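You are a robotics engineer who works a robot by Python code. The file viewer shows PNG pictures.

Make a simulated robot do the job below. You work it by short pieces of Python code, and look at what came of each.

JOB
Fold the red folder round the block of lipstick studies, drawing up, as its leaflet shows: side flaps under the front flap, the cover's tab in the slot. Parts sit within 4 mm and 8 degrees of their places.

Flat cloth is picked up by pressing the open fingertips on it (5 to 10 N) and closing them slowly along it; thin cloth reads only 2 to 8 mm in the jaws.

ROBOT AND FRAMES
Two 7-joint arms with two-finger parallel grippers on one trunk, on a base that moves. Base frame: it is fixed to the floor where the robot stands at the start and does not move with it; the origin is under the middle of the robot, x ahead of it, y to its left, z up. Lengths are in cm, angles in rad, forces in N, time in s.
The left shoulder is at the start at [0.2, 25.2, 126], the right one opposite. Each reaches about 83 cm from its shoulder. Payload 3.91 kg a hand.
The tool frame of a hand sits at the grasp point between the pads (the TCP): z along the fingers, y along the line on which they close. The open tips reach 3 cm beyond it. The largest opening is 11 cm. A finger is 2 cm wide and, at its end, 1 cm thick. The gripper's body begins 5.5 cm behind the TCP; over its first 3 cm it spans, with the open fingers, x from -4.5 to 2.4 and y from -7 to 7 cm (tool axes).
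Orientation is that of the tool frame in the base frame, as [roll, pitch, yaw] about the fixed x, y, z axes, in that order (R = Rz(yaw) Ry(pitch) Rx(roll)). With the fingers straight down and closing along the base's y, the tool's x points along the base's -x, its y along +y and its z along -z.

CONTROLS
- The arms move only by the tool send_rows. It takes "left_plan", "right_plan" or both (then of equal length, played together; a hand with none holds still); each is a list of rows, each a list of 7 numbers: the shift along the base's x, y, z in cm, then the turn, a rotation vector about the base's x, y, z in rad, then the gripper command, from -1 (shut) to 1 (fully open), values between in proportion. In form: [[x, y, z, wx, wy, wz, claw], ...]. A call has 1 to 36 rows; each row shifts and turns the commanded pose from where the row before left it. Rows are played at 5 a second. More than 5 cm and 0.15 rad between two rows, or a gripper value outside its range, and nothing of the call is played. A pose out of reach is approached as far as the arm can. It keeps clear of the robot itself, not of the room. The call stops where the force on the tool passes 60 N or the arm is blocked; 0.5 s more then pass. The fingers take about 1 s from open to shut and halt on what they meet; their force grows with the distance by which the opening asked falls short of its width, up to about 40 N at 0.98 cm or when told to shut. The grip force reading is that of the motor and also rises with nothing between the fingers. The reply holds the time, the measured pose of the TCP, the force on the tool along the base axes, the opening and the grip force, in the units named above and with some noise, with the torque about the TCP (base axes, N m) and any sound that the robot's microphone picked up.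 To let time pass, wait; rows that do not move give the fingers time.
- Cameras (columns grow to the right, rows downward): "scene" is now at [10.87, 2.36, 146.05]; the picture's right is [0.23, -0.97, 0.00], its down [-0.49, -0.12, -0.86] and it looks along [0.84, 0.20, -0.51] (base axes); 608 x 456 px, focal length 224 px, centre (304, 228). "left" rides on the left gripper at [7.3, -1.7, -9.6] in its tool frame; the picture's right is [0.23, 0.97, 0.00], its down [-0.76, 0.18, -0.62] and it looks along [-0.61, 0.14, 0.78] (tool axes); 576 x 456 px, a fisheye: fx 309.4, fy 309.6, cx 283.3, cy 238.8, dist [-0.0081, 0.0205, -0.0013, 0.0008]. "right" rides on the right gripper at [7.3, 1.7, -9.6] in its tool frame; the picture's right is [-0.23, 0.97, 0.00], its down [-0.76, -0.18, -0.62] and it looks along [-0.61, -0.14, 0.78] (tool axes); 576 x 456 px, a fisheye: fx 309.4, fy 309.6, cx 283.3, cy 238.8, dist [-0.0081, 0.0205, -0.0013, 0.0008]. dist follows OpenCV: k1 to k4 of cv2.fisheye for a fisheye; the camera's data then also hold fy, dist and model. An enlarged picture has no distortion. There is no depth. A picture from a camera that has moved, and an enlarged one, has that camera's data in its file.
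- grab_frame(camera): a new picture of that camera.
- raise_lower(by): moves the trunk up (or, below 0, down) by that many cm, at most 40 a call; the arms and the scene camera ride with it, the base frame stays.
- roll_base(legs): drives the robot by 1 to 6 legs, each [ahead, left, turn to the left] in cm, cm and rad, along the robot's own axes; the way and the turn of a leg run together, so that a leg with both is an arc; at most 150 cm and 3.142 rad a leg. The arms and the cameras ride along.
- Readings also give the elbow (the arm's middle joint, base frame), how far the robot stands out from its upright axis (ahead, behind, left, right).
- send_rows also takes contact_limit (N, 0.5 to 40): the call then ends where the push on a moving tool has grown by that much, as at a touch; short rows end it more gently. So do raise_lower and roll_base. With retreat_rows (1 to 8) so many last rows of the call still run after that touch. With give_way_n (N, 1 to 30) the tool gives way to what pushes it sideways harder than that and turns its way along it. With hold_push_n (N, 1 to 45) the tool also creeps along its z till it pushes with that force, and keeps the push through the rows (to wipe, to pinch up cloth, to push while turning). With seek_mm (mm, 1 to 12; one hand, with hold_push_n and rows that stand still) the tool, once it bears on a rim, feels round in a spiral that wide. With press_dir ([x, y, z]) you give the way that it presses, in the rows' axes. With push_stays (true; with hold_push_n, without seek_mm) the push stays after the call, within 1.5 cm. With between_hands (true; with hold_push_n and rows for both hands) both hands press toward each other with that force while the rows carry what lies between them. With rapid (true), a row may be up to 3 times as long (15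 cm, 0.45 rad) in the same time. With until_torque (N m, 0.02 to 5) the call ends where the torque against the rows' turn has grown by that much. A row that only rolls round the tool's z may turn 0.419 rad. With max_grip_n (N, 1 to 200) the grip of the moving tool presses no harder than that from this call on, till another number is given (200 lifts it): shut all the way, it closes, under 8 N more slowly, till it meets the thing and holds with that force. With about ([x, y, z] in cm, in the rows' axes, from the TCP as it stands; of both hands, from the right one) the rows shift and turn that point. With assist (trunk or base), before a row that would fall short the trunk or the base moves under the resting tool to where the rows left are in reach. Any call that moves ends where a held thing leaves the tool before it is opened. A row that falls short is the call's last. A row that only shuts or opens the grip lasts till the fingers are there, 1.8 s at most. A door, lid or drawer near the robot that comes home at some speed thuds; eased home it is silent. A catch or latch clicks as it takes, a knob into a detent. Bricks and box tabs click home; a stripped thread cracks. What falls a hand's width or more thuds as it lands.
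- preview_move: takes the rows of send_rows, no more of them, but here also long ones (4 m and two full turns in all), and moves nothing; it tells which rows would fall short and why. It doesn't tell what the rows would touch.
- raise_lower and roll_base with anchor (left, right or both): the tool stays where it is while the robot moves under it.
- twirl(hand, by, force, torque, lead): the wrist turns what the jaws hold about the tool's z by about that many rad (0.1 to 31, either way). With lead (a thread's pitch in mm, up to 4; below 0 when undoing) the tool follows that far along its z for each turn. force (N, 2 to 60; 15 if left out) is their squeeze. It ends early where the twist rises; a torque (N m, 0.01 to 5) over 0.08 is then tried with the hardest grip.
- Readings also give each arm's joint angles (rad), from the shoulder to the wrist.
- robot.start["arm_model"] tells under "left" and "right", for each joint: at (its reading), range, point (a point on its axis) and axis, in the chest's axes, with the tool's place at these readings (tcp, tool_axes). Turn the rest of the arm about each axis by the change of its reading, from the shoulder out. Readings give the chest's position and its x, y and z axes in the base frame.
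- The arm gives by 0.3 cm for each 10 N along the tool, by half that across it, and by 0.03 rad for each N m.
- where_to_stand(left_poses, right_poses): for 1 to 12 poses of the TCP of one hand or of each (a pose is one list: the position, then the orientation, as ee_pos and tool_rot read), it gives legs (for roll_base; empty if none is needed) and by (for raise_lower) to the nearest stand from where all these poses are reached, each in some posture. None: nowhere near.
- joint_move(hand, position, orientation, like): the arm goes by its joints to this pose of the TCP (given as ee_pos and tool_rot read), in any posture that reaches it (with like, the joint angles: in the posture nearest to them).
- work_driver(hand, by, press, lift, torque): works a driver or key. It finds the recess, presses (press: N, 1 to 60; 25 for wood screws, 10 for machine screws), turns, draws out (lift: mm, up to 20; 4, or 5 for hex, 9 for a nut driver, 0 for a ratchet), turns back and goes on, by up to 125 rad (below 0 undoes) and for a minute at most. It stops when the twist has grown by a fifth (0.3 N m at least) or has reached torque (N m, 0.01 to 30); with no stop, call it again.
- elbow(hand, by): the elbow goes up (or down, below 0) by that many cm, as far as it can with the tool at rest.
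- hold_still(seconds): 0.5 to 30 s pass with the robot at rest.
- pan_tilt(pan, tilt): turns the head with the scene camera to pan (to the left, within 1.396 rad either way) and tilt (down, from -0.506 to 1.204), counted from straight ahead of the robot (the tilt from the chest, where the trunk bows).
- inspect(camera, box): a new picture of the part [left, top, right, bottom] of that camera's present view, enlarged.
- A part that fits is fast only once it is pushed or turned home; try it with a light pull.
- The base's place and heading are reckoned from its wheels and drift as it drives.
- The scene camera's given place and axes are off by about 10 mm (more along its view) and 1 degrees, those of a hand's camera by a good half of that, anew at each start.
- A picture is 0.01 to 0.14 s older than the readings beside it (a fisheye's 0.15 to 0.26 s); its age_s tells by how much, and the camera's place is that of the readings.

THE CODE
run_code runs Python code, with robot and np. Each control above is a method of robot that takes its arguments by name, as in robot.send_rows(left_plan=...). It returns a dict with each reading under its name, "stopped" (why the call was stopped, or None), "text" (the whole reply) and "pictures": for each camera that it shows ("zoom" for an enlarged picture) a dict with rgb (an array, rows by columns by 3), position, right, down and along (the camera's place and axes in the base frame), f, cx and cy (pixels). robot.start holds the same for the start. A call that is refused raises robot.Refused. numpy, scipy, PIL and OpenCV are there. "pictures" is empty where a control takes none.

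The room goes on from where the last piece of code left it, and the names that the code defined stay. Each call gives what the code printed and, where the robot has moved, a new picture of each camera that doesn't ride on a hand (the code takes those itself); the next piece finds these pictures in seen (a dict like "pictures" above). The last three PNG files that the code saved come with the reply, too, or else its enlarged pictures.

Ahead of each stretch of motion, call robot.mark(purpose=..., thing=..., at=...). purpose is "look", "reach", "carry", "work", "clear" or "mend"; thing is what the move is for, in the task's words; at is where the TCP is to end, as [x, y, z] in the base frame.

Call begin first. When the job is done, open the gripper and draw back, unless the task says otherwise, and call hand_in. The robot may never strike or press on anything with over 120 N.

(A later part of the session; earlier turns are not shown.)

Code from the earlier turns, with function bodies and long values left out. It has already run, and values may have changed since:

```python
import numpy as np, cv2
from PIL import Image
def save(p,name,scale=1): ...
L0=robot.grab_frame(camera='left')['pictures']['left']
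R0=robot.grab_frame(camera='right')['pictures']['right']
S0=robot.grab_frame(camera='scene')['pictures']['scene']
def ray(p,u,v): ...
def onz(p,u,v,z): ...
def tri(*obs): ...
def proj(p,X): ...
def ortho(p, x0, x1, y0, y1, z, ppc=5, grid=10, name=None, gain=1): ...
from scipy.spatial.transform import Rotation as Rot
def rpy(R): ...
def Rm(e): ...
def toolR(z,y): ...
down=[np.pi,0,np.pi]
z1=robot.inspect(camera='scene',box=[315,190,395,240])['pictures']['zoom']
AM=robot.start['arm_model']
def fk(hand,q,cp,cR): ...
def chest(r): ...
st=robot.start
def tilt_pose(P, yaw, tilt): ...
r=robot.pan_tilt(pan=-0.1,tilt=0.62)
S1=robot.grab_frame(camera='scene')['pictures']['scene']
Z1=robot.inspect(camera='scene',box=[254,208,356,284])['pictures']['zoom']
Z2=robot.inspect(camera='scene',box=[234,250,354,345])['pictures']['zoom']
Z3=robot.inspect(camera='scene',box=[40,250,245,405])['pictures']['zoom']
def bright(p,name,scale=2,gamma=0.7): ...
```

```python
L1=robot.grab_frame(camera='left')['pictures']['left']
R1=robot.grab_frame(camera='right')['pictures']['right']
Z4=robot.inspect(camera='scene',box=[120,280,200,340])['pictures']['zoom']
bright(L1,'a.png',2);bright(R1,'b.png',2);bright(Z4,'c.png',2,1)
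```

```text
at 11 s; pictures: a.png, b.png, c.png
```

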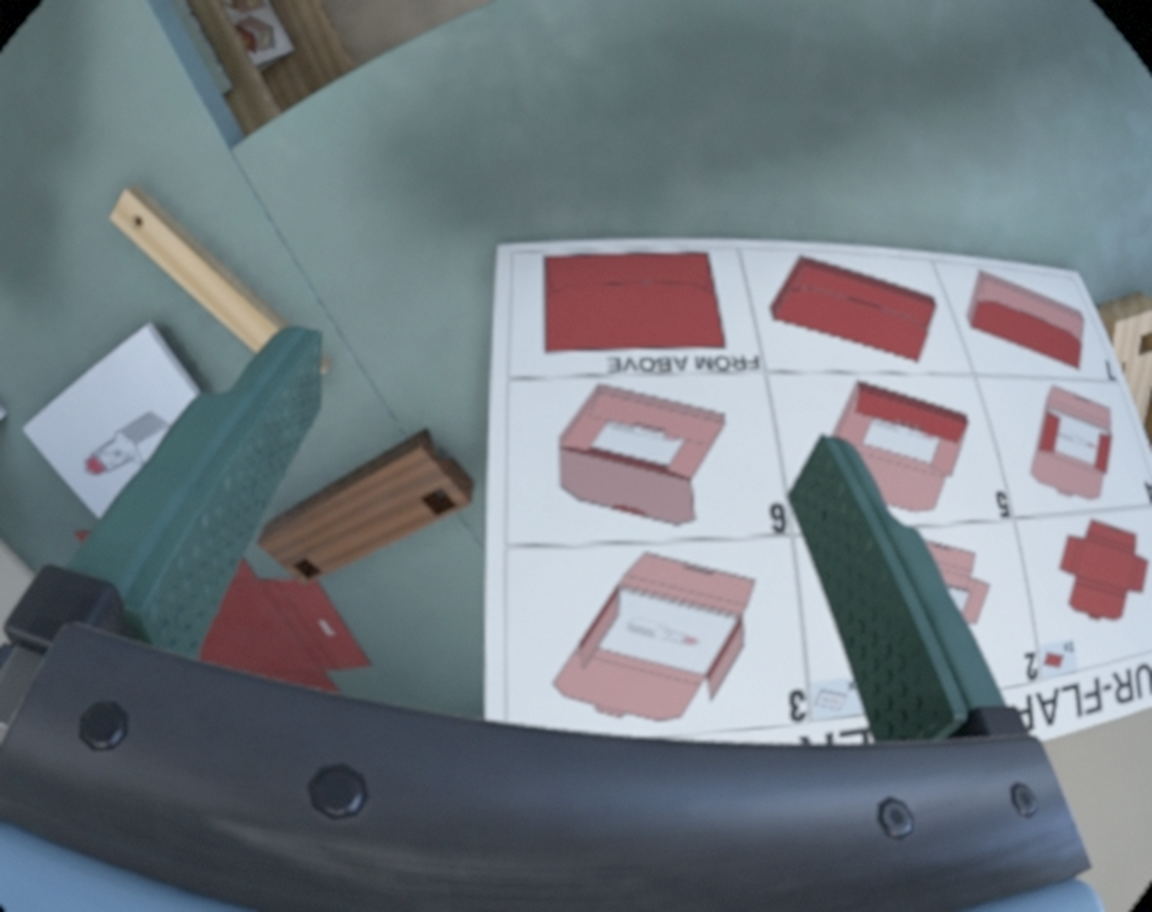

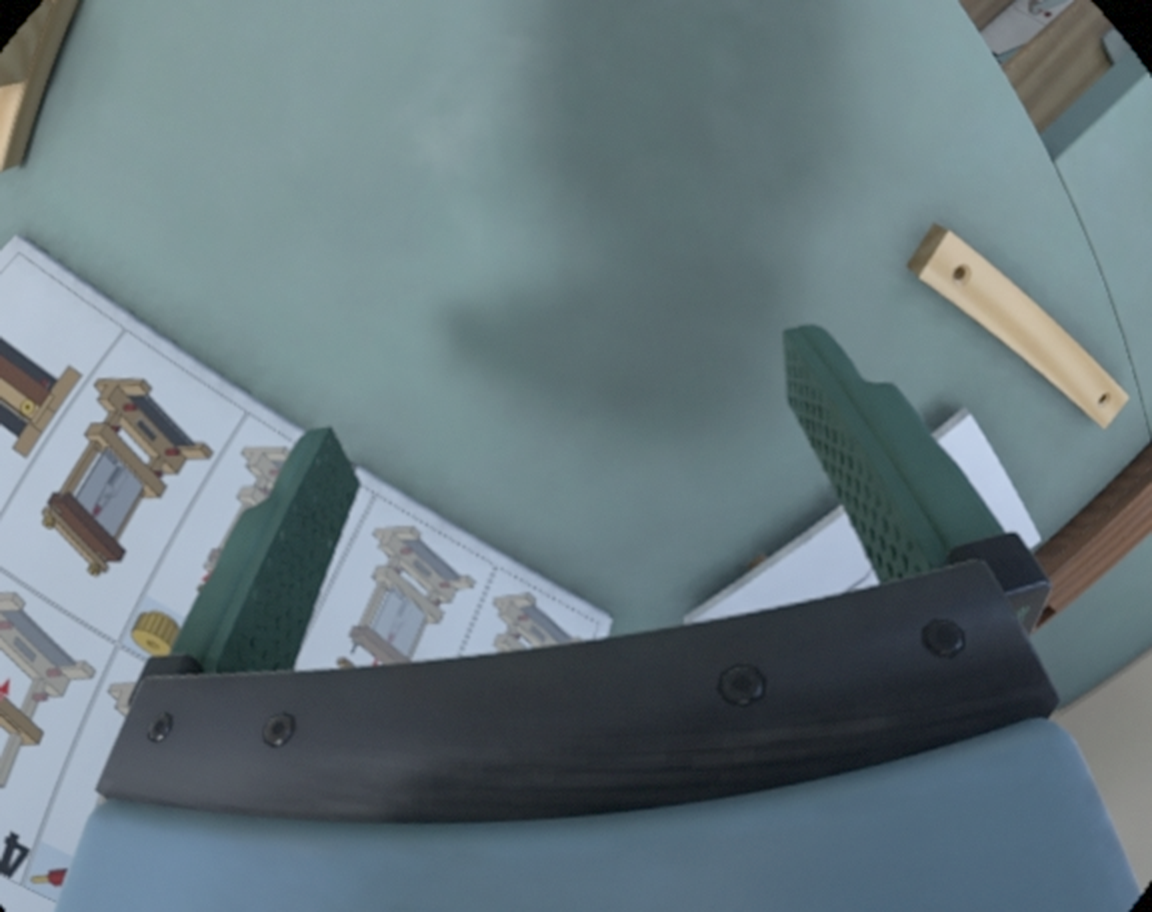

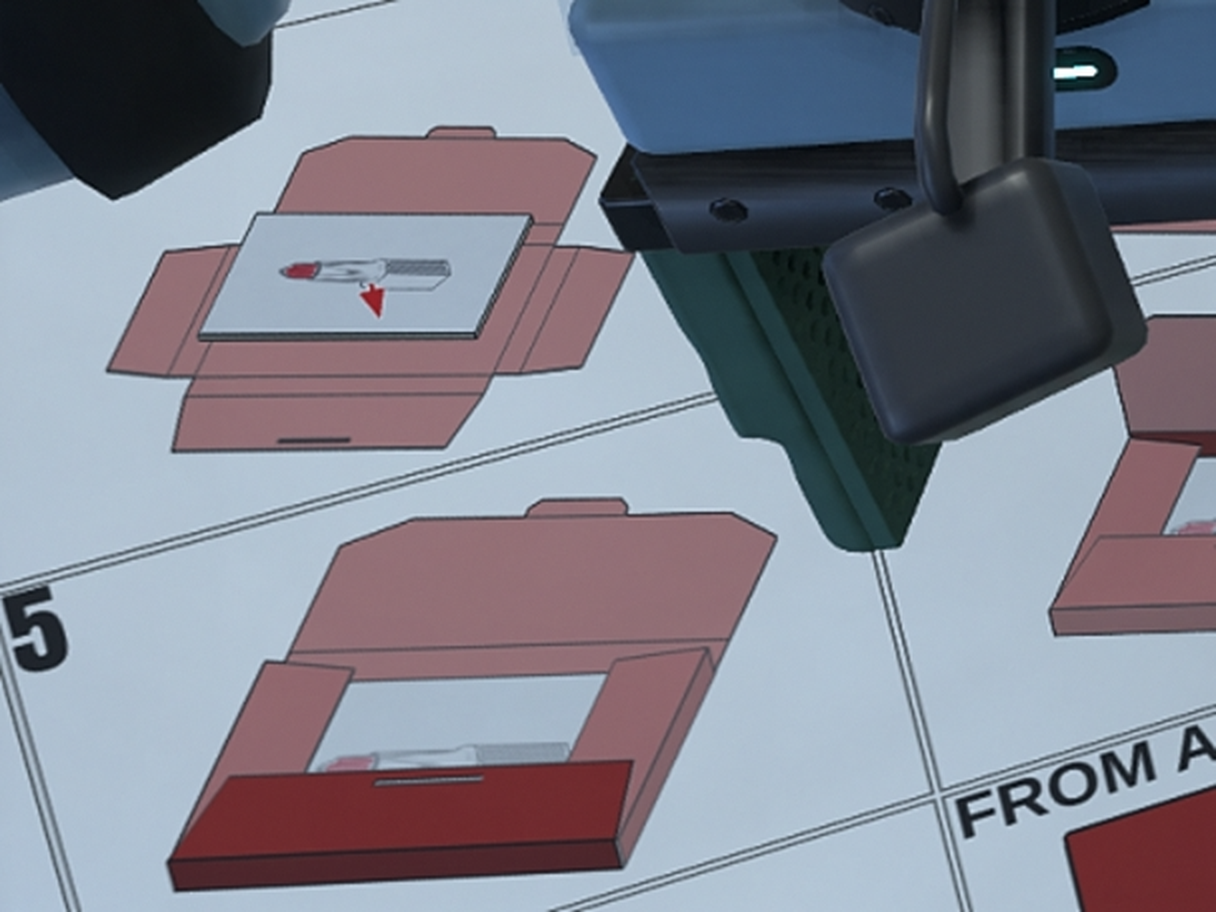

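```python
def T(name,*obs):
    o=[(p,u/2,v/2) for p,u,v in obs]
    print(name,*tri(*o),'| hands only',tri(*[x for x in o if x[0] is L1 or x[0] is R1]) if sum(x[0] is L1 or x[0] is R1 for x in o)>1 else '')
T('corner',(S1,590,707),(L1,231,149),(R1,1054,161))
T('hole near',(Z2,801,796),(L1,137,221),(R1,960,272))
T('hole far',(Z2,447,592),(R1,1104,398))
T('block near-left top',(Z2,756,591),(L1,149,324),(R1,968,417))
T('block near-right top',(Z2,1114,314),(L1,24,429))
T('walnut',(Z2,190,498),(L1,424,447))
T('flap L far',(Z1,135,493),(L1,371,665))
T('flap front right',(Z1,1012,632),(L1,76,533))
print({k:v for k,v in Z1.items() if k!='rgb'})
```

```text
corner [135.84  22.69  73.56] [1.35, 0.95, 0.73] | hands only (array([135.53,  21.83,  73.96]), [0.25, 0.25])
hole near [136.23  14.44  75.31] [1.36, 0.86, 0.73] | hands only (array([135.85,  13.65,  75.63]), [0.12, 0.12])
hole far [151.99  19.84  73.67] [0.51, 0.51] | hands only 
block near-left top [142.83  10.97  76.3 ] [1.32, 0.69, 0.84] | hands only (array([142.55,  10.23,  76.56]), [0.22, 0.22])
block near-right top [142.48  -5.62  79.36] [0.7, 0.7] | hands only 
walnut [157.38  26.88  79.72] [0.49, 0.49] | hands only 
flap L far [178.6    8.34  79.02] [0.36, 0.36] | hands only 
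flap front right [153.96 -13.55  77.43] [0.75, 0.75] | hands only 
{'position': array([108.15,  43.22, 145.13]), 'right': array([-0.63, -0.77,  0.  ]), 'down': array([-0.45,  0.37, -0.81]), 'along': array([ 0.63, -0.52, -0.58]), 'f': 1335.3, 'cx': 298.0, 'cy': 120.7, 'age_s': 0.029}
at 11 s; pictures: none, as the robot has not moved
```

```python
st1=robot.preview_move(right_plan=[[0,0,0,0,0,0,1]])
cur=r
def pose(r,h): return np.array(r[h+'_ee_pos']),Rm(r[h+'_tool_rot'])
def overlay(p,pts,name,scale=2,gamma=0.7,lines=None):
    a=(255*(p['rgb']/255.)**gamma).astype(np.uint8)
    a=cv2.resize(a,None,fx=scale,fy=scale,interpolation=cv2.INTER_CUBIC)
    for X in pts:
        u,v=proj(p,X)*scale
        if abs(u)<1e4 and abs(v)<1e4: cv2.circle(a,(int(round(u)),int(round(v))),2,(255,255,0),-1)
    for l in (lines or []):
        l=np.array(l);Q=np.concatenate([np.linspace(l[i],l[i+1],10) for i in range(len(l)-1)])
        cv2.polylines(a,[np.clip(proj(p,Q)*scale*16,-1e6,1e6).astype(np.int32)],False,(0,255,0),1,cv2.LINE_AA,4)
    if name: Image.fromarray(a).save(name)
    return a
def tips(r,h,hw=0.8):
    P,R=pose(r,h);w=r[h+'_gripper_width']/2
    return [P+R@np.array([x,y,3]) for y in (-w,w) for x in (hw,-hw)]
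for h,p in (('left',L1),('right',R1)):
    print([proj(p,X)*2 for X in tips(cur,h)])
FL=robot.inspect(camera='scene',box=[160,262,240,322])['pictures']['zoom']
FR=robot.inspect(camera='scene',box=[330,275,410,335])['pictures']['zoom']
overlay(FL,tips(cur,'left'),'a.png');overlay(FR,tips(cur,'right'),'b.png');
```

```text
[array([344.05, 324.03]), array([341.48, 383.06]), array([791.07, 416.15]), array([766.17, 465.28])]
[array([348.  , 409.62]), array([372.92, 459.59]), array([798.14, 316.15]), array([800.53, 375.82])]
at 11 s; pictures: scene, a.png, b.png
```

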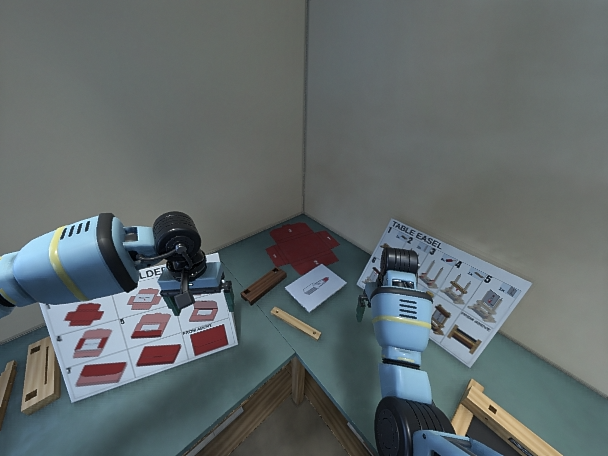

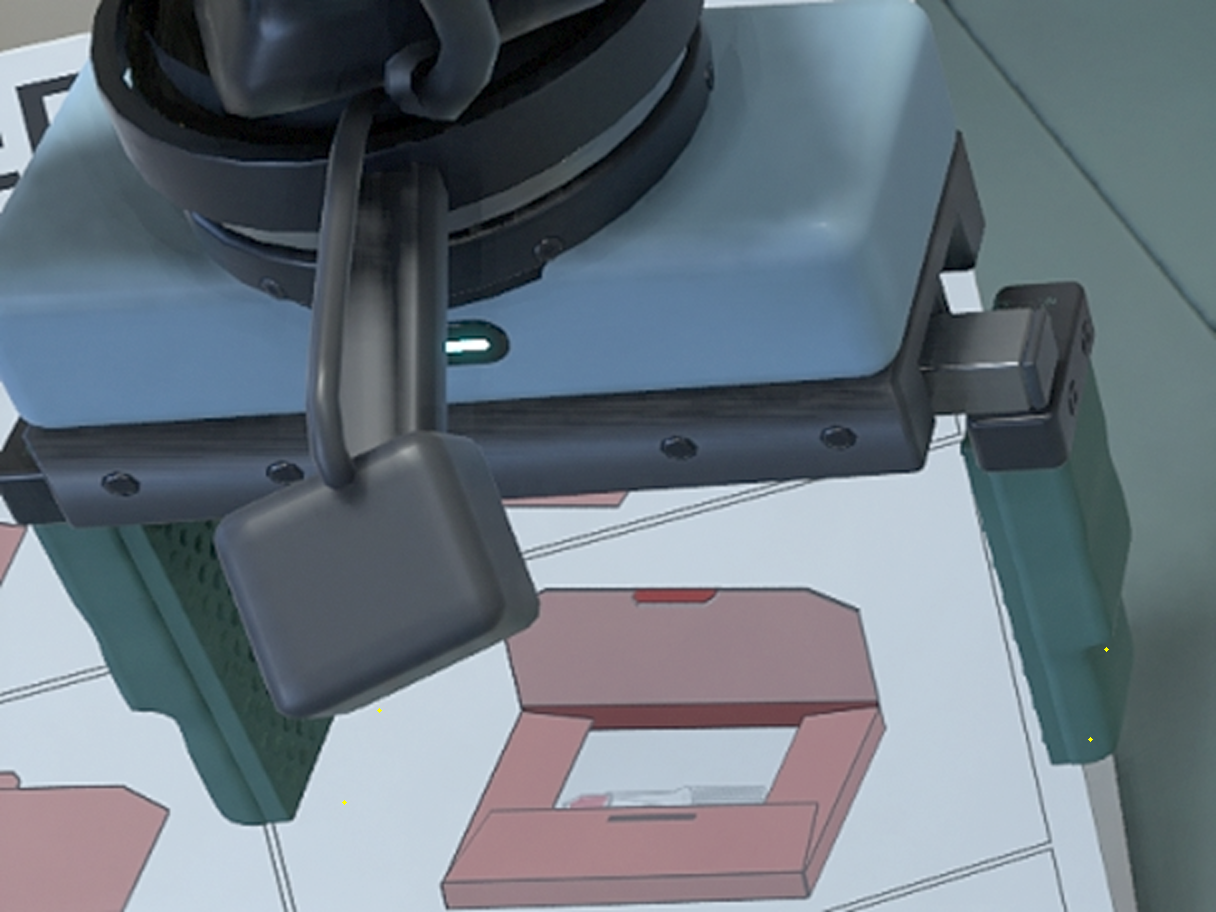

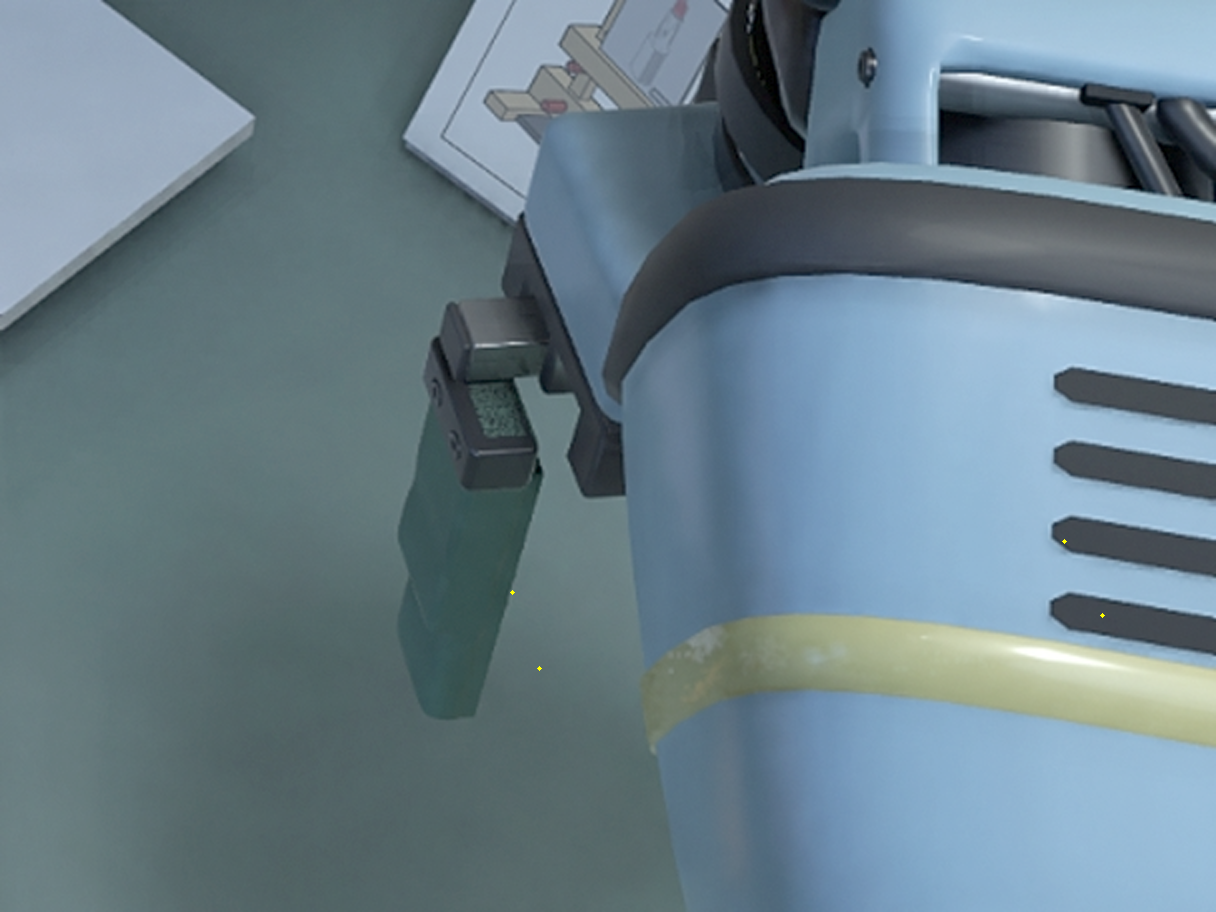

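```python
def camR(p): return np.stack([p['right'],p['down'],p['along']],1).astype(float)
def tag(p,cam,parent=None):
    p['cam']=cam;p['PR']=camR(parent if parent is not None else p);return p
def grab(cam): return tag(robot.grab_frame(camera=cam)['pictures'][cam],cam)
def zoom(cam,box):
    par=robot.grab_frame(camera=cam)['pictures'][cam]
    return tag(robot.inspect(camera=cam,box=[int(b) for b in box])['pictures']['zoom'],cam,par)
for p in (S0,S1,Z1,Z2,Z3,Z4,FL,FR,z1): tag(p,'scene')
tag(L1,'left');tag(R1,'right');tag(L0,'left');tag(R0,'right')
LZ=zoom('left',[0,60,200,260]);LZ2=zoom('left',[100,195,260,355]);RZ=zoom('right',[420,60,576,260])
print({k:v for k,v in LZ.items() if k!='rgb'},LZ['rgb'].shape)
bright(LZ,'a.png');bright(LZ2,'b.png');bright(RZ,'c.png')
```

```text
{'position': array([139.64,  43.13, 111.64]), 'right': array([0.35, 0.94, 0.  ]), 'down': array([ 0.73, -0.27,  0.62]), 'along': array([ 0.58, -0.22, -0.78]), 'f': 460.8, 'cx': 703.2, 'cy': 487.5, 'age_s': 0.23, 'cam': 'left', 'PR': array([[ 0.35,  0.73,  0.58],
       [ 0.94, -0.27, -0.22],
       [ 0.  ,  0.62, -0.78]])} (576, 576, 3)
at 11 s; pictures: a.png, b.png, c.png
```

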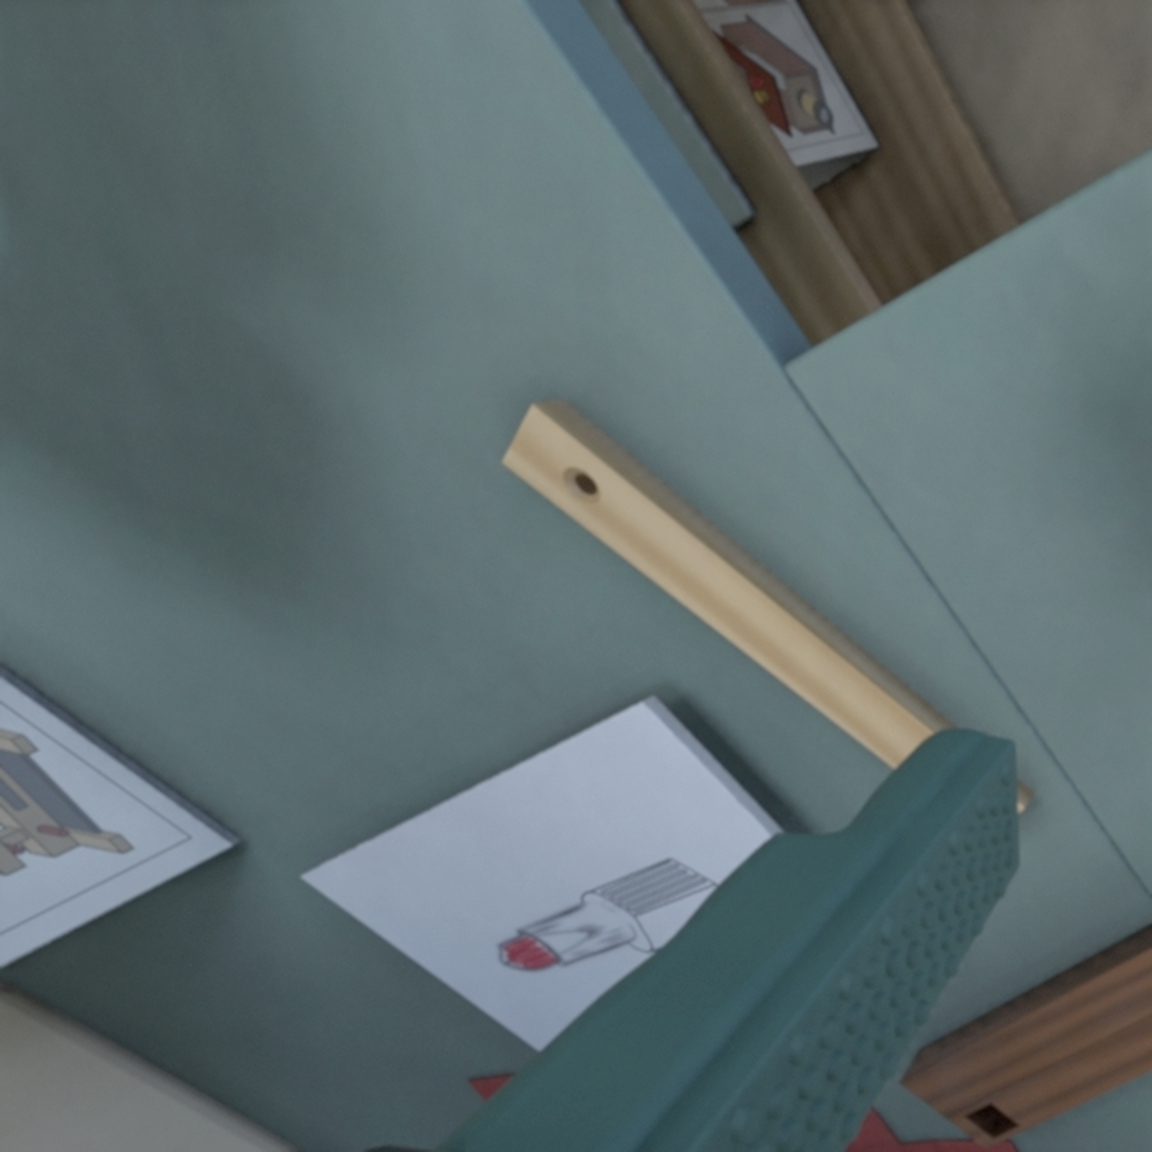

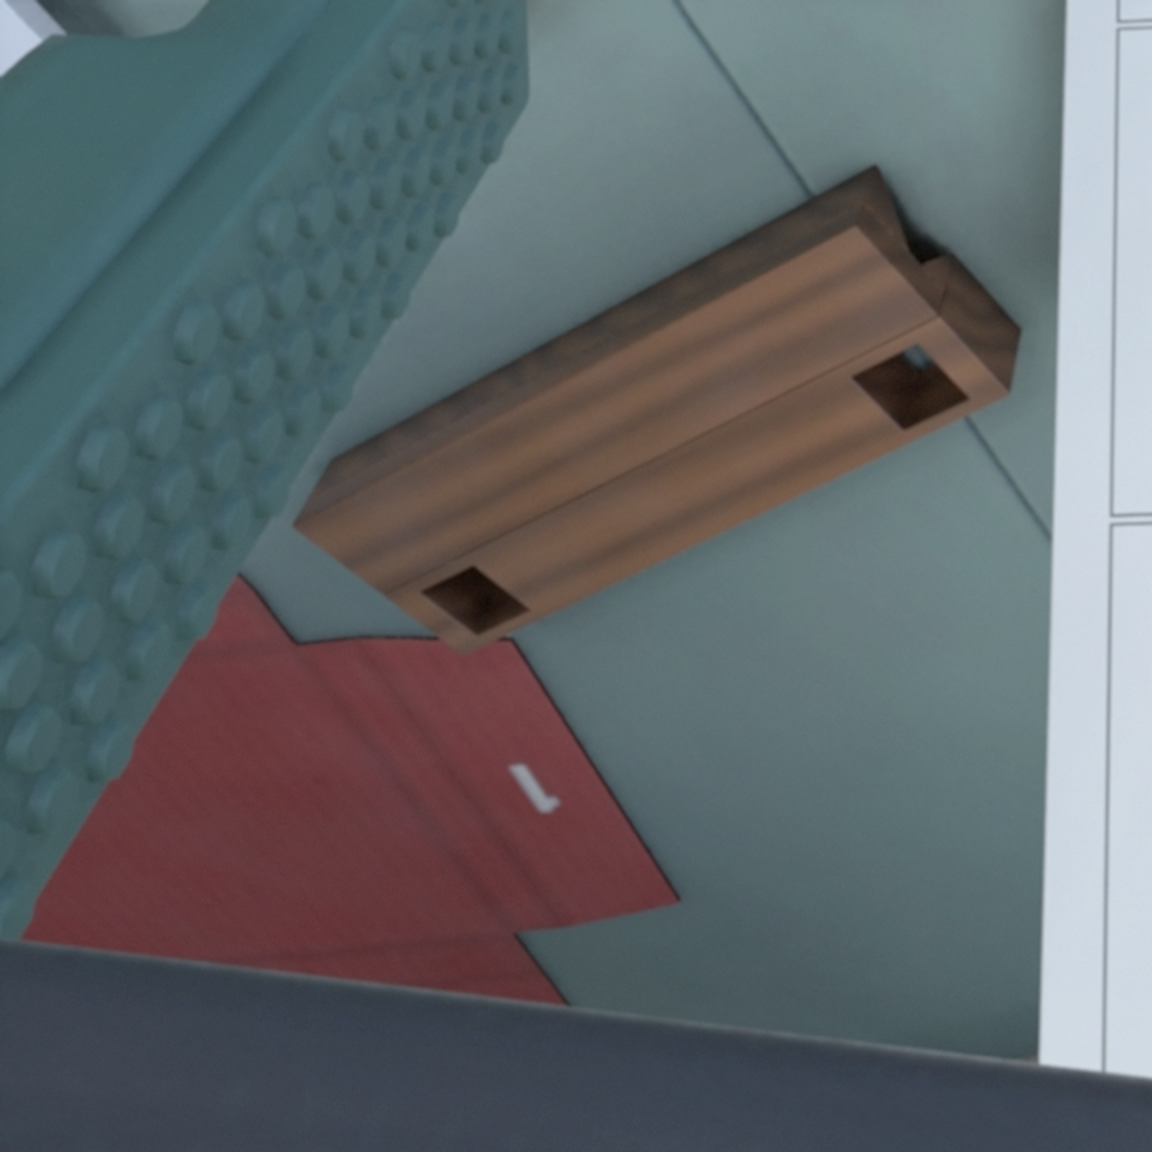

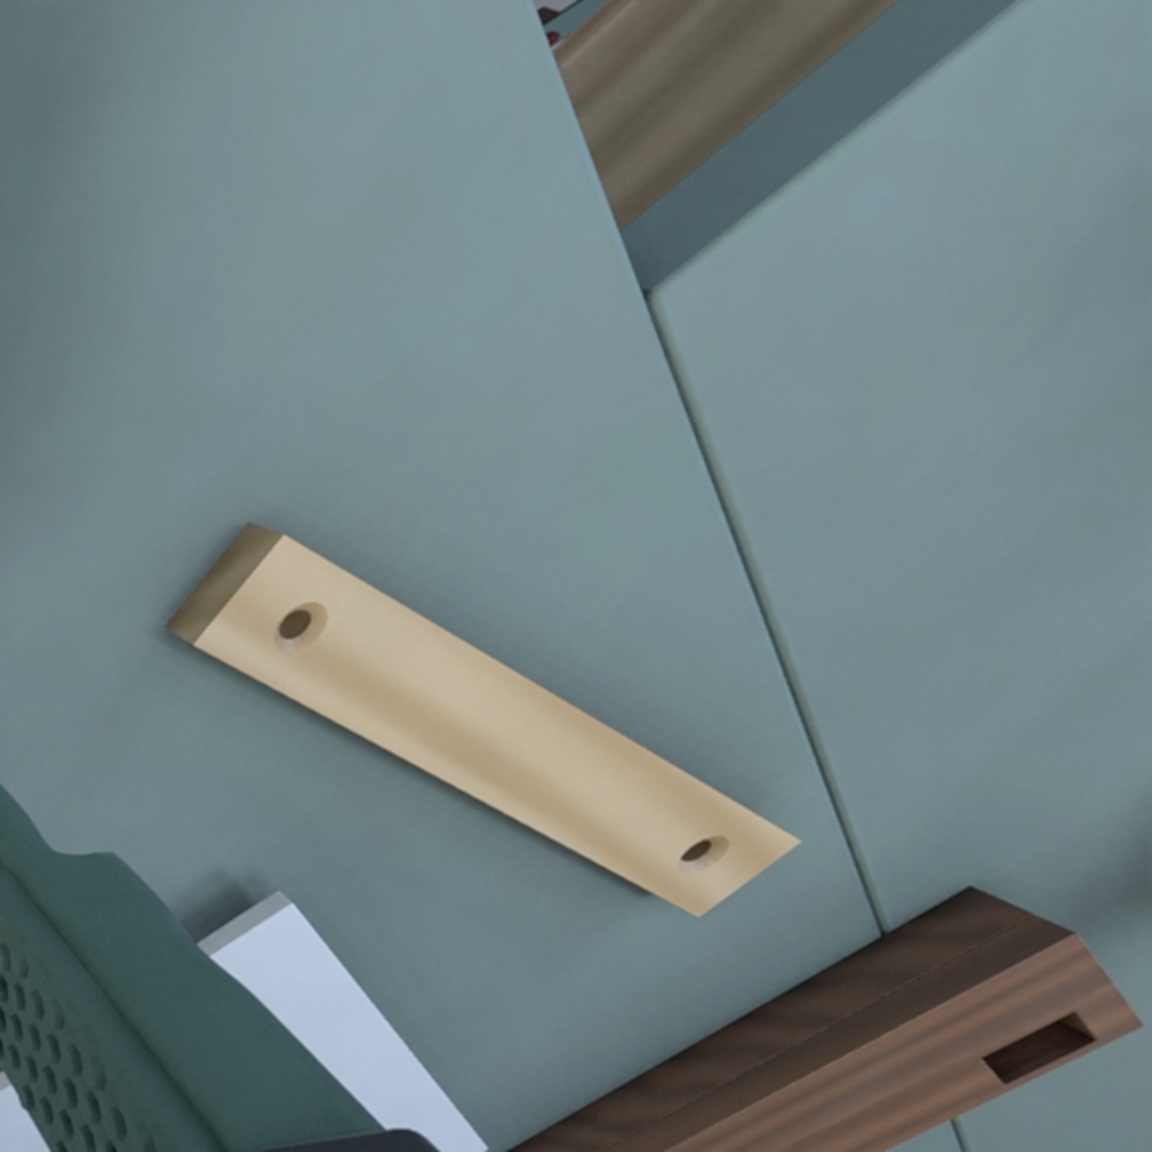

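```python
from scipy.optimize import least_squares
CAL={c:np.zeros(6) for c in ('scene','left','right')}
def corr(p,cal=None):
    c=(cal or CAL)[p['cam']];PR=p['PR'];q=dict(p)
    dR=Rot.from_rotvec(PR@c[3:]).as_matrix()
    q['position']=np.array(p['position'])+PR@c[:3]
    for k in ('right','down','along'): q[k]=dR@np.array(p[k])
    return q
PL,RL=pose(cur,'left');PRr,RR=pose(cur,'right')
W={ # name: list of (pic,u,v) in 2x pixels
'corner':[(S1,590,707),(LZ,785,367),(RZ,650,295)],
's_nr':[(Z2,870,796),(LZ,501,461),(RZ,194,646)],
's_nl':[(Z2,836,858),(LZ,533,405),(RZ,284,536)],
's_fl':[(Z2,385,595),(RZ,801,841)],
's_fr':[(Z2,427,542),(RZ,699,916)],
's_nlb':[(Z2,834,877),(RZ,249,521)],
'b_nl':[(Z2,756,591),(LZ,645,699),(RZ,293,904)],
'b_nlb':[(Z2,756,604),(LZ,656,696),(RZ,278,892)],
'b_nr':[(Z2,1114,314),(LZ,300,877)],
'b_fl':[(Z2,520,361)],
'b_fr':[(Z2,874,132)],
'w_nl':[(Z2,190,498),(LZ2,857,226),(RZ,1076,934)],
'w_nlb':[(Z2,196,536),(LZ2,876,166),(RZ,972,886)],
'w_fl':[(Z2,94,412),(LZ2,1009,392),(RZ,1143,1024)],
'w_nr':[(Z2,537,222),(LZ2,294,525)],
'w_flb':[(Z2,102,454),(LZ2,1020,328)],
'f_nl':[(Z1,427,664),(LZ2,298,644)],
'f_fl':[(Z1,272,435),(LZ2,515,933)],
'f_nr':[(Z1,912,492)],
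'f_fr':[(Z1,724,296)],
'fl_far':[(Z1,135,493),(LZ2,680,901)],
'ff_r':[(Z1,1012,632),(LZ,469,1079)],
'ease':[(FR,403,143),(LZ,238,844),(R1,611,617)],
'leafl':[(Z3,1170,556),(L1,499,245)],
'leafl2':[(Z3,192,898),(L1,1077,271)],
}
# tool-fixed points: (hand,pic,u,v,function of geometry g)
wL=cur['left_gripper_width']/2;wR=cur['right_gripper_width']/2
TP=[('left',FL,293,819,lambda g:[g[0],wL,g[1]]),('left',FL,1052,763,lambda g:[g[0],-wL,g[1]]),('right',FR,475,716,lambda g:[g[0],wR,g[1]]),
('left',LZ,1015,743,lambda g:[g[0],-wL,g[1]]),('left',LZ,1019,862,lambda g:[-g[0],-wL,g[1]]),('left',L1,824,438,lambda g:[g[0],wL,g[1]]),('left',L1,790,494,lambda g:[-g[0],wL,g[1]]),
('right',R1,331,428,lambda g:[g[0],-wR,g[1]]),('right',R1,358,481,lambda g:[-g[0],-wR,g[1]]),('right',R1,783,331,lambda g:[g[0],wR,g[1]]),('right',R1,787,400,lambda g:[-g[0],wR,g[1]])]
for h,p,pts in (('left',L1,[(104,725),(338,791),(896,818),(1023,799)]),('right',R1,[(160,726),(278,730),(742,684),(943,637)]),('left',FL,[(838,437),(679,447),(284,471),(120,483)])):
    for (u,v),k,s in zip(pts,(5,4,4,5),(-1,-1,1,1)):
        TP.append((h,p,u,v,lambda g,k=k,s=s:[g[2],s*g[k],g[3]]))
names=list(W)
X0=np.array([tri(*[(p,u/2,v/2) for p,u,v in W[n]])[0] if len(W[n])>1 else onz(W[n][0][0],W[n][0][1]/2,W[n][0][2]/2,75) for n in names])
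def res(x,verbose=False):
    cal={'scene':x[:6],'left':x[6:12],'right':x[12:18]};g=x[18:24];X=dict(zip(names,x[24:].reshape(-1,3)));out=[]
    out+=list(x[:6]/[1,1,1.5,.017,.017,.017])+list(x[6:12]/[.6,.6,1,.01,.01,.01])+list(x[12:18]/[.6,.6,1,.01,.01,.01])
    out+=[(g[0]-1)/.1,(g[1]-3)/.05]
    cc={}
    def C(p):
        if id(p) not in cc: cc[id(p)]=corr(p,cal)
        return cc[id(p)]
    for n in names:
        for p,u,v in W[n]:
            e=(proj(C(p),X[n])*2-[u,v]);out+=list(e/2.)
            if verbose: print(n,p['cam'],e,X[n])
    for h,p,u,v,f in TP:
        P,R=pose(cur,h);e=proj(C(p),P+R@np.array(f(g)))*2-[u,v];out+=list(e/3.)
        if verbose: print(h,p['cam'],e)
    for grp,s in ((['s_nr','s_nl','s_fl','s_fr'],.02),(['b_nl','b_nr','b_fl','b_fr'],.02),(['w_nl','w_fl','w_nr'],.05),(['corner','s_nlb','w_nlb','w_flb','f_nl','f_fl','f_nr','f_fr'],.08)):
        z=np.array([X[n][2] for n in grp]);out+=list((z-z.mean())/s)
    for a,b,c,d in (('b_nl','b_nr','b_fr','b_fl'),('f_nl','f_nr','f_fr','f_fl')):
        out+=list((X[a]+X[c]-X[b]-X[d])[:2]/.05);out.append((np.linalg.norm(X[a]-X[c])-np.linalg.norm(X[b]-X[d]))/.05)
    out+=list((X['b_nl']-X['b_nlb'])[:2]/.03)+list((X['s_nl']-X['s_nlb'])[:2]/.03)
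    return np.array(out)
x0=np.concatenate([np.zeros(18),[1,3,2.4,-6,2.5,4.5],X0.ravel()])
sol=least_squares(res,x0,loss='soft_l1');x=sol.x;print(sol.cost);res(x,True)
print(x[:18].reshape(3,6)*[1,1,1,57.3,57.3,57.3],x[18:24])
print(np.sqrt(np.diag(np.linalg.inv(sol.jac.T@sol.jac)))[:27])
CAL={'scene':x[:6],'left':x[6:12],'right':x[12:18]};XW=dict(zip(names,x[24:].reshape(-1,3)))
```

```text
17.675664862721696
corner scene [ 0.71 -2.73] [135.87  22.38  73.63]
corner left [-0.8   0.17] [135.87  22.38  73.63]
corner right [ 0.52 -0.03] [135.87  22.38  73.63]
s_nr scene [ 0.77 -1.23] [134.85  12.38  75.14]
s_nr left [1.03 0.61] [134.85  12.38  75.14]
s_nr right [-0.59 -1.97] [134.85  12.38  75.14]
s_nl scene [-1.28 -0.84] [134.    14.81  75.14]
s_nl left [-0.6  -0.42] [134.    14.81  75.14]
s_nl right [-0.37 -0.47] [134.    14.81  75.14]
s_fl scene [ 0.41 -1.2 ] [151.81  21.15  75.14]
s_fl right [ 0.19 -0.67] [151.81  21.15  75.14]
s_fr scene [0.36 0.41] [152.71  18.72  75.14]
s_fr right [0.3  0.49] [152.71  18.72  75.14]
s_nlb scene [-1.46  1.77] [134.    14.81  73.77]
s_nlb right [-0.5   0.99] [134.    14.81  73.77]
b_nl scene [-0.51  2.12] [142.76  10.88  76.2 ]
b_nl left [-1.29  3.69] [142.76  10.88  76.2 ]
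b_nl right [-0.07 -0.02] [142.76  10.88  76.2 ]
b_nlb scene [-1.12  0.02] [142.77  10.88  75.53]
b_nlb left [-0.97 -0.01] [142.77  10.88  75.53]
b_nlb right [-0.06 -0.67] [142.77  10.88  75.53]
b_nr scene [ 0.44 -0.13] [143.53  -9.5   76.2 ]
b_nr left [ 1.26 -0.11] [143.53  -9.5   76.2 ]
b_fl scene [ 0.12 -0.55] [156.91  11.42  76.2 ]
b_fr scene [ 0.49 -0.11] [157.68  -8.97  76.2 ]
w_nl scene [-0.75 -1.23] [159.31  25.07  76.24]
w_nl left [-0.33 -0.27] [159.31  25.07  76.24]
w_nl right [-0.1  -0.54] [159.31  25.07  76.24]
w_nlb scene [0.51 1.14] [159.32  25.07  73.74]
w_nlb left [ 0.61 -0.34] [159.32  25.07  73.74]
w_nlb right [-0.07  1.36] [159.32  25.07  73.74]
w_fl scene [-0.06  1.86] [165.09  26.14  76.24]
w_fl left [0.12 0.2 ] [165.09  26.14  76.24]
w_fl right [-0.13  0.81] [165.09  26.14  76.24]
w_nr scene [-1.01 -0.99] [162.73   6.46  76.23]
w_nr left [-0.42 -0.56] [162.73   6.46  76.23]
w_flb scene [1.13 0.58] [165.09  26.13  73.73]
w_flb left [0.58 0.39] [165.09  26.13  73.73]
f_nl scene [-0.1 -0.3] [168.61   0.48  73.7 ]
f_nl left [-0.24  0.06] [168.61   0.48  73.7 ]
f_fl scene [-0.39  0.2 ] [183.71  -2.47  73.72]
f_fl left [-0.07  0.1 ] [183.71  -2.47  73.72]
f_nr scene [0.05 0.2 ] [164.35 -21.31  73.73]
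f_fr scene [0.05 0.1 ] [179.45 -24.26  73.72]
fl_far scene [-0.24 -0.3 ] [184.09   3.99  73.67]
fl_far left [-0.15 -0.29] [184.09   3.99  73.67]
ff_r scene [0.07 0.22] [155.96 -18.46  73.72]
ff_r left [0.02 0.33] [155.96 -18.46  73.72]
ease scene [ 0.19 -0.37] [141.55 -13.7   73.98]
ease left [ 0.31 -1.2 ] [141.55 -13.7   73.98]
ease right [0.41 0.7 ] [141.55 -13.7   73.98]
leafl scene [-0.13  0.16] [148.74  35.31  74.41]
leafl left [-0.2   0.17] [148.74  35.31  74.41]
leafl2 scene [0.42 0.52] [161.46  75.22  74.41]
leafl2 left [0.63 1.04] [161.46  75.22  74.41]
left scene [-0.04 -2.38]
left scene [-9.43 -1.  ]
right scene [5.06 0.7 ]
left left [ 0.8  -0.33]
left left [ 0.28 -0.23]
left left [-1.91 -2.14]
left left [-0.66  1.02]
right right [ 0.19 -0.88]
right right [2.11 1.35]
right right [-0.53 -0.31]
right right [-0.72 -2.11]
left left [-0.52  0.87]
left left [0.23 0.11]
left left [ 0.33 -0.76]
left left [ 0.07 -0.24]
right right [0.43 0.74]
right right [ 0.21 -0.87]
right right [0.06 0.61]
right right [0.25 0.64]
left scene [0.52 0.03]
left scene [0.49 0.23]
left scene [0.27 1.57]
left scene [0.66 0.06]
[[-0.14 -0.16 -0.54  0.51  0.63 -0.97]
 [-0.13 -0.64  1.53  0.06 -0.   -0.1 ]
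 [ 0.43 -0.29  0.03  0.77 -0.14  0.16]] [ 0.9   3.    2.16 -6.21  2.54  4.61]
[0.17 0.21 0.14 0.   0.   0.   0.03 0.06 0.07 0.   0.   0.   0.03 0.07 0.07 0.   0.   0.   0.02 0.05 0.06 0.07 0.02 0.03 0.09 0.09 0.13]
at 11 s; pictures: none, as the robot has not moved
```

```python
ZT=73.7
FC=np.mean([XW[n] for n in ('f_nl','f_nr','f_fl','f_fr')],0);d=XW['f_fl']-XW['f_nl']+XW['f_fr']-XW['f_nr'];FY=np.arctan2(d[1],d[0])
print(FC,np.degrees(FY))
def Rz(a): return Rot.from_euler('z',a).as_matrix()
def orthoF(p,C,yaw,x0,x1,y0,y1,z,ppc=25,grid=1,name=None,gamma=.7):
    p=corr(p)
    xs=x1-(np.arange(int((x1-x0)*ppc))+.5)/ppc; ys=y1-(np.arange(int((y1-y0)*ppc))+.5)/ppc
    X,Y=np.meshgrid(xs,ys,indexing='ij');Q=np.stack([X,Y,np.zeros_like(X)],-1)@Rz(yaw).T+[C[0],C[1],z]
    uv=(proj(p,Q)-.5).astype(np.float32)
    im=cv2.remap(p['rgb'],uv[...,0],uv[...,1],cv2.INTER_CUBIC);im=(255*(im/255.)**gamma).astype(np.uint8)
    if grid:
        ov=im.copy()
        for x in np.arange(np.ceil(x0/grid)*grid,x1,grid):
            v=int(round((x1-x)*ppc));cv2.line(ov,(0,v),(im.shape[1],v),(255,255,0),1);cv2.putText(im,'%g'%x,(2,v-2),0,.4,(255,255,0),1)
        for y in np.arange(np.ceil(y0/grid)*grid,y1,grid):
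            u=int(round((y1-y)*ppc));cv2.line(ov,(u,0),(u,im.shape[0]),(255,255,0),1);cv2.putText(im,'%g'%y,(u+2,12),0,.4,(255,255,0),1)
        im=cv2.addWeighted(im,.88,ov,.12,0)
    if name: Image.fromarray(im).save(name)
    return im
orthoF(Z1,FC,FY,-20,24,-22,22,ZT+.03,ppc=26,grid=2,name='a.png');
def toF(X): return Rz(-FY)@(np.array(X)-FC)
for n,uv in dict(Lfar=(135,493),Lwall=(234,449),Lwall2=(380,680),Rfar=(855,270),Rnear=(1026,439),Rwall=(775,283),Rwall2=(947,482),Fl=(557,805),Fr=(1012,632),Fwl=(458,706),Fwr=(941,526),Cl=(181,300),Cl2=(224,262),Cr=(612,180),Cr2=(538,175),tabl=(335,231),tabr=(431,202),tabl2=(340,210),tabr2=(416,192),slotl=(720,716),slotr=(838,676),corner=(586,68),wl=(0,321),wr=(1215,451)).items():
    X=onz(corr(Z1),uv[0]/2,uv[1]/2,ZT+.03);print(n,toF(X),X)
```

```text
[174.03 -11.89  73.72] -11.064073236302768
Lfar [ 6.74 17.54  0.01] [184.01   4.03  73.73]
Lwall [ 7.55 12.86  0.01] [183.91  -0.72  73.73]
Lwall2 [-7.7  13.07  0.01] [168.97   2.41  73.73]
Rfar [  6.74 -17.57   0.01] [177.27 -30.42  73.73]
Rnear [ -6.98 -17.39   0.01] [163.84 -27.62  73.73]
Rwall [  7.52 -13.71   0.01] [178.78 -26.79  73.73]
Rwall2 [ -7.8  -12.77   0.01] [163.92 -22.93  73.73]
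Fl [-16.38  10.03   0.01] [159.88   1.09  73.73]
Fr [-16.46  -9.91   0.01] [155.97 -18.46  73.73]
Fwl [-10.28  11.04   0.01] [166.05   0.91  73.73]
Fwr [-10.   -10.97   0.01] [162.11 -20.74  73.73]
Cl [18.46 11.05  0.01] [194.26  -4.59  73.73]
Cl2 [20.35  8.22  0.01] [195.58  -7.73  73.73]
Cr [ 18.35 -11.06   0.01] [189.92 -26.27  73.73]
Cr2 [20.34 -8.05  0.01] [192.45 -23.69  73.73]
tabl [20.36  2.65  0.01] [194.52 -13.2   73.73]
tabr [20.55 -2.41  0.01] [193.73 -18.2   73.73]
tabl2 [21.86  1.74  0.01] [195.81 -14.38  73.73]
tabr2 [21.64 -2.13  0.01] [194.85 -18.14  73.73]
slotl [-15.21   2.54   0.01] [159.59  -6.48  73.73]
slotr [-15.42  -2.55   0.01] [158.4  -11.43  73.73]
corner [ 28.1  -14.82   0.01] [198.77 -31.83  73.73]
wl [20.57 18.8   0.01] [197.83   2.61  73.73]
wr [-11.27 -24.12   0.01] [158.34 -33.4   73.73]
at 11 s; pictures: a.png
```

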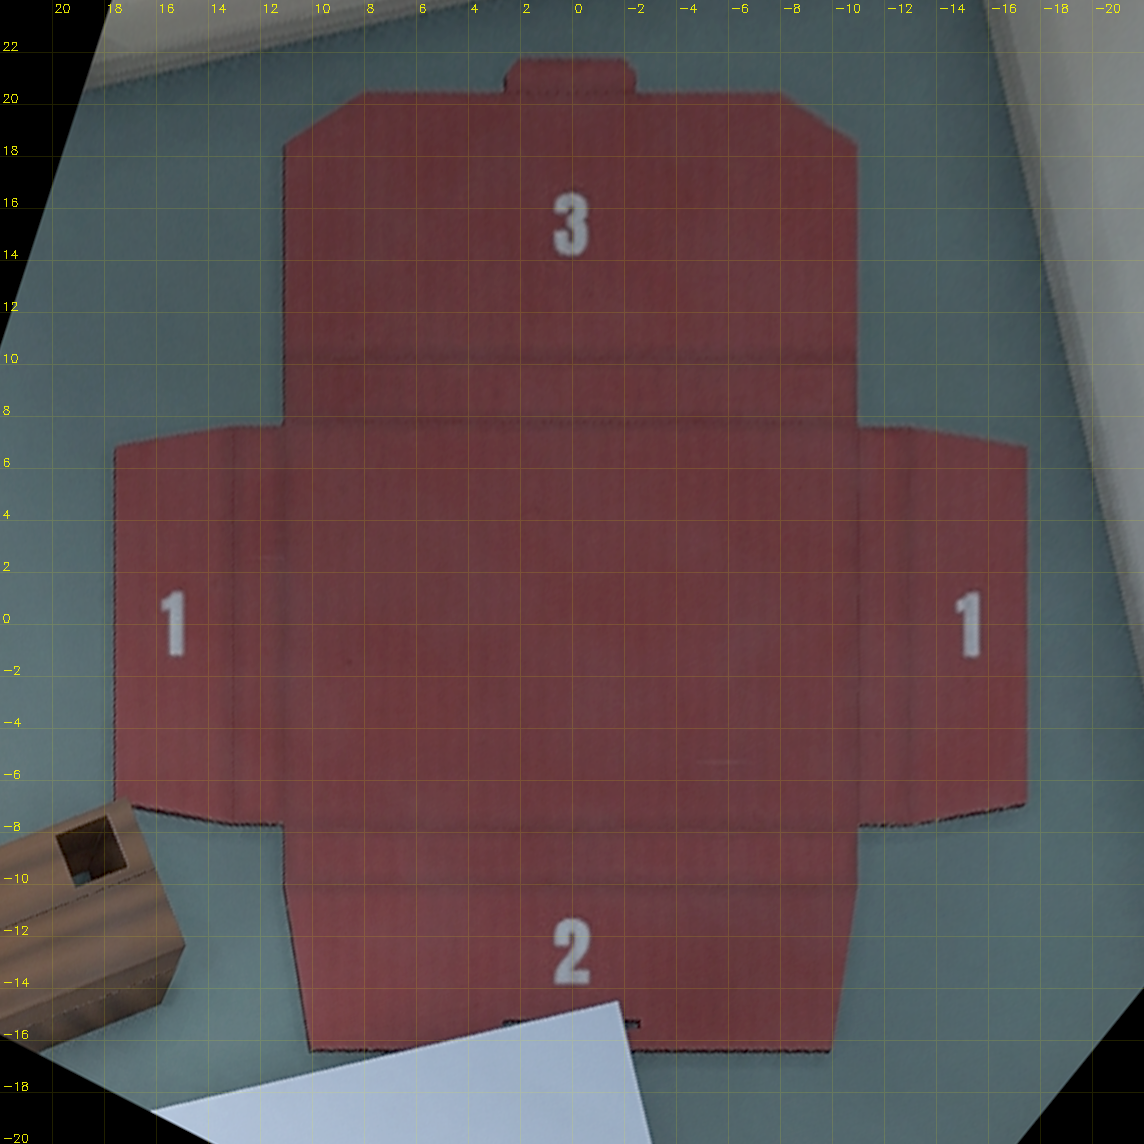

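```python
a=orthoF(S1,[0,0],0,80,205,-40,45,ZT,ppc=8,grid=5)
b=orthoF(S0,[0,0],0,80,205,-40,45,ZT,ppc=8,grid=5)
Image.fromarray(np.concatenate([a,b],1)).save('a.png')
orthoF(R1,[0,0],0,85,150,-25,30,ZT,ppc=14,grid=5,name='b.png');
orthoF(z1,[0,0],0,130,200,-35,35,ZT,ppc=14,grid=5,name='c.png');
```

```text
at 11 s; pictures: a.png, b.png, c.png
```

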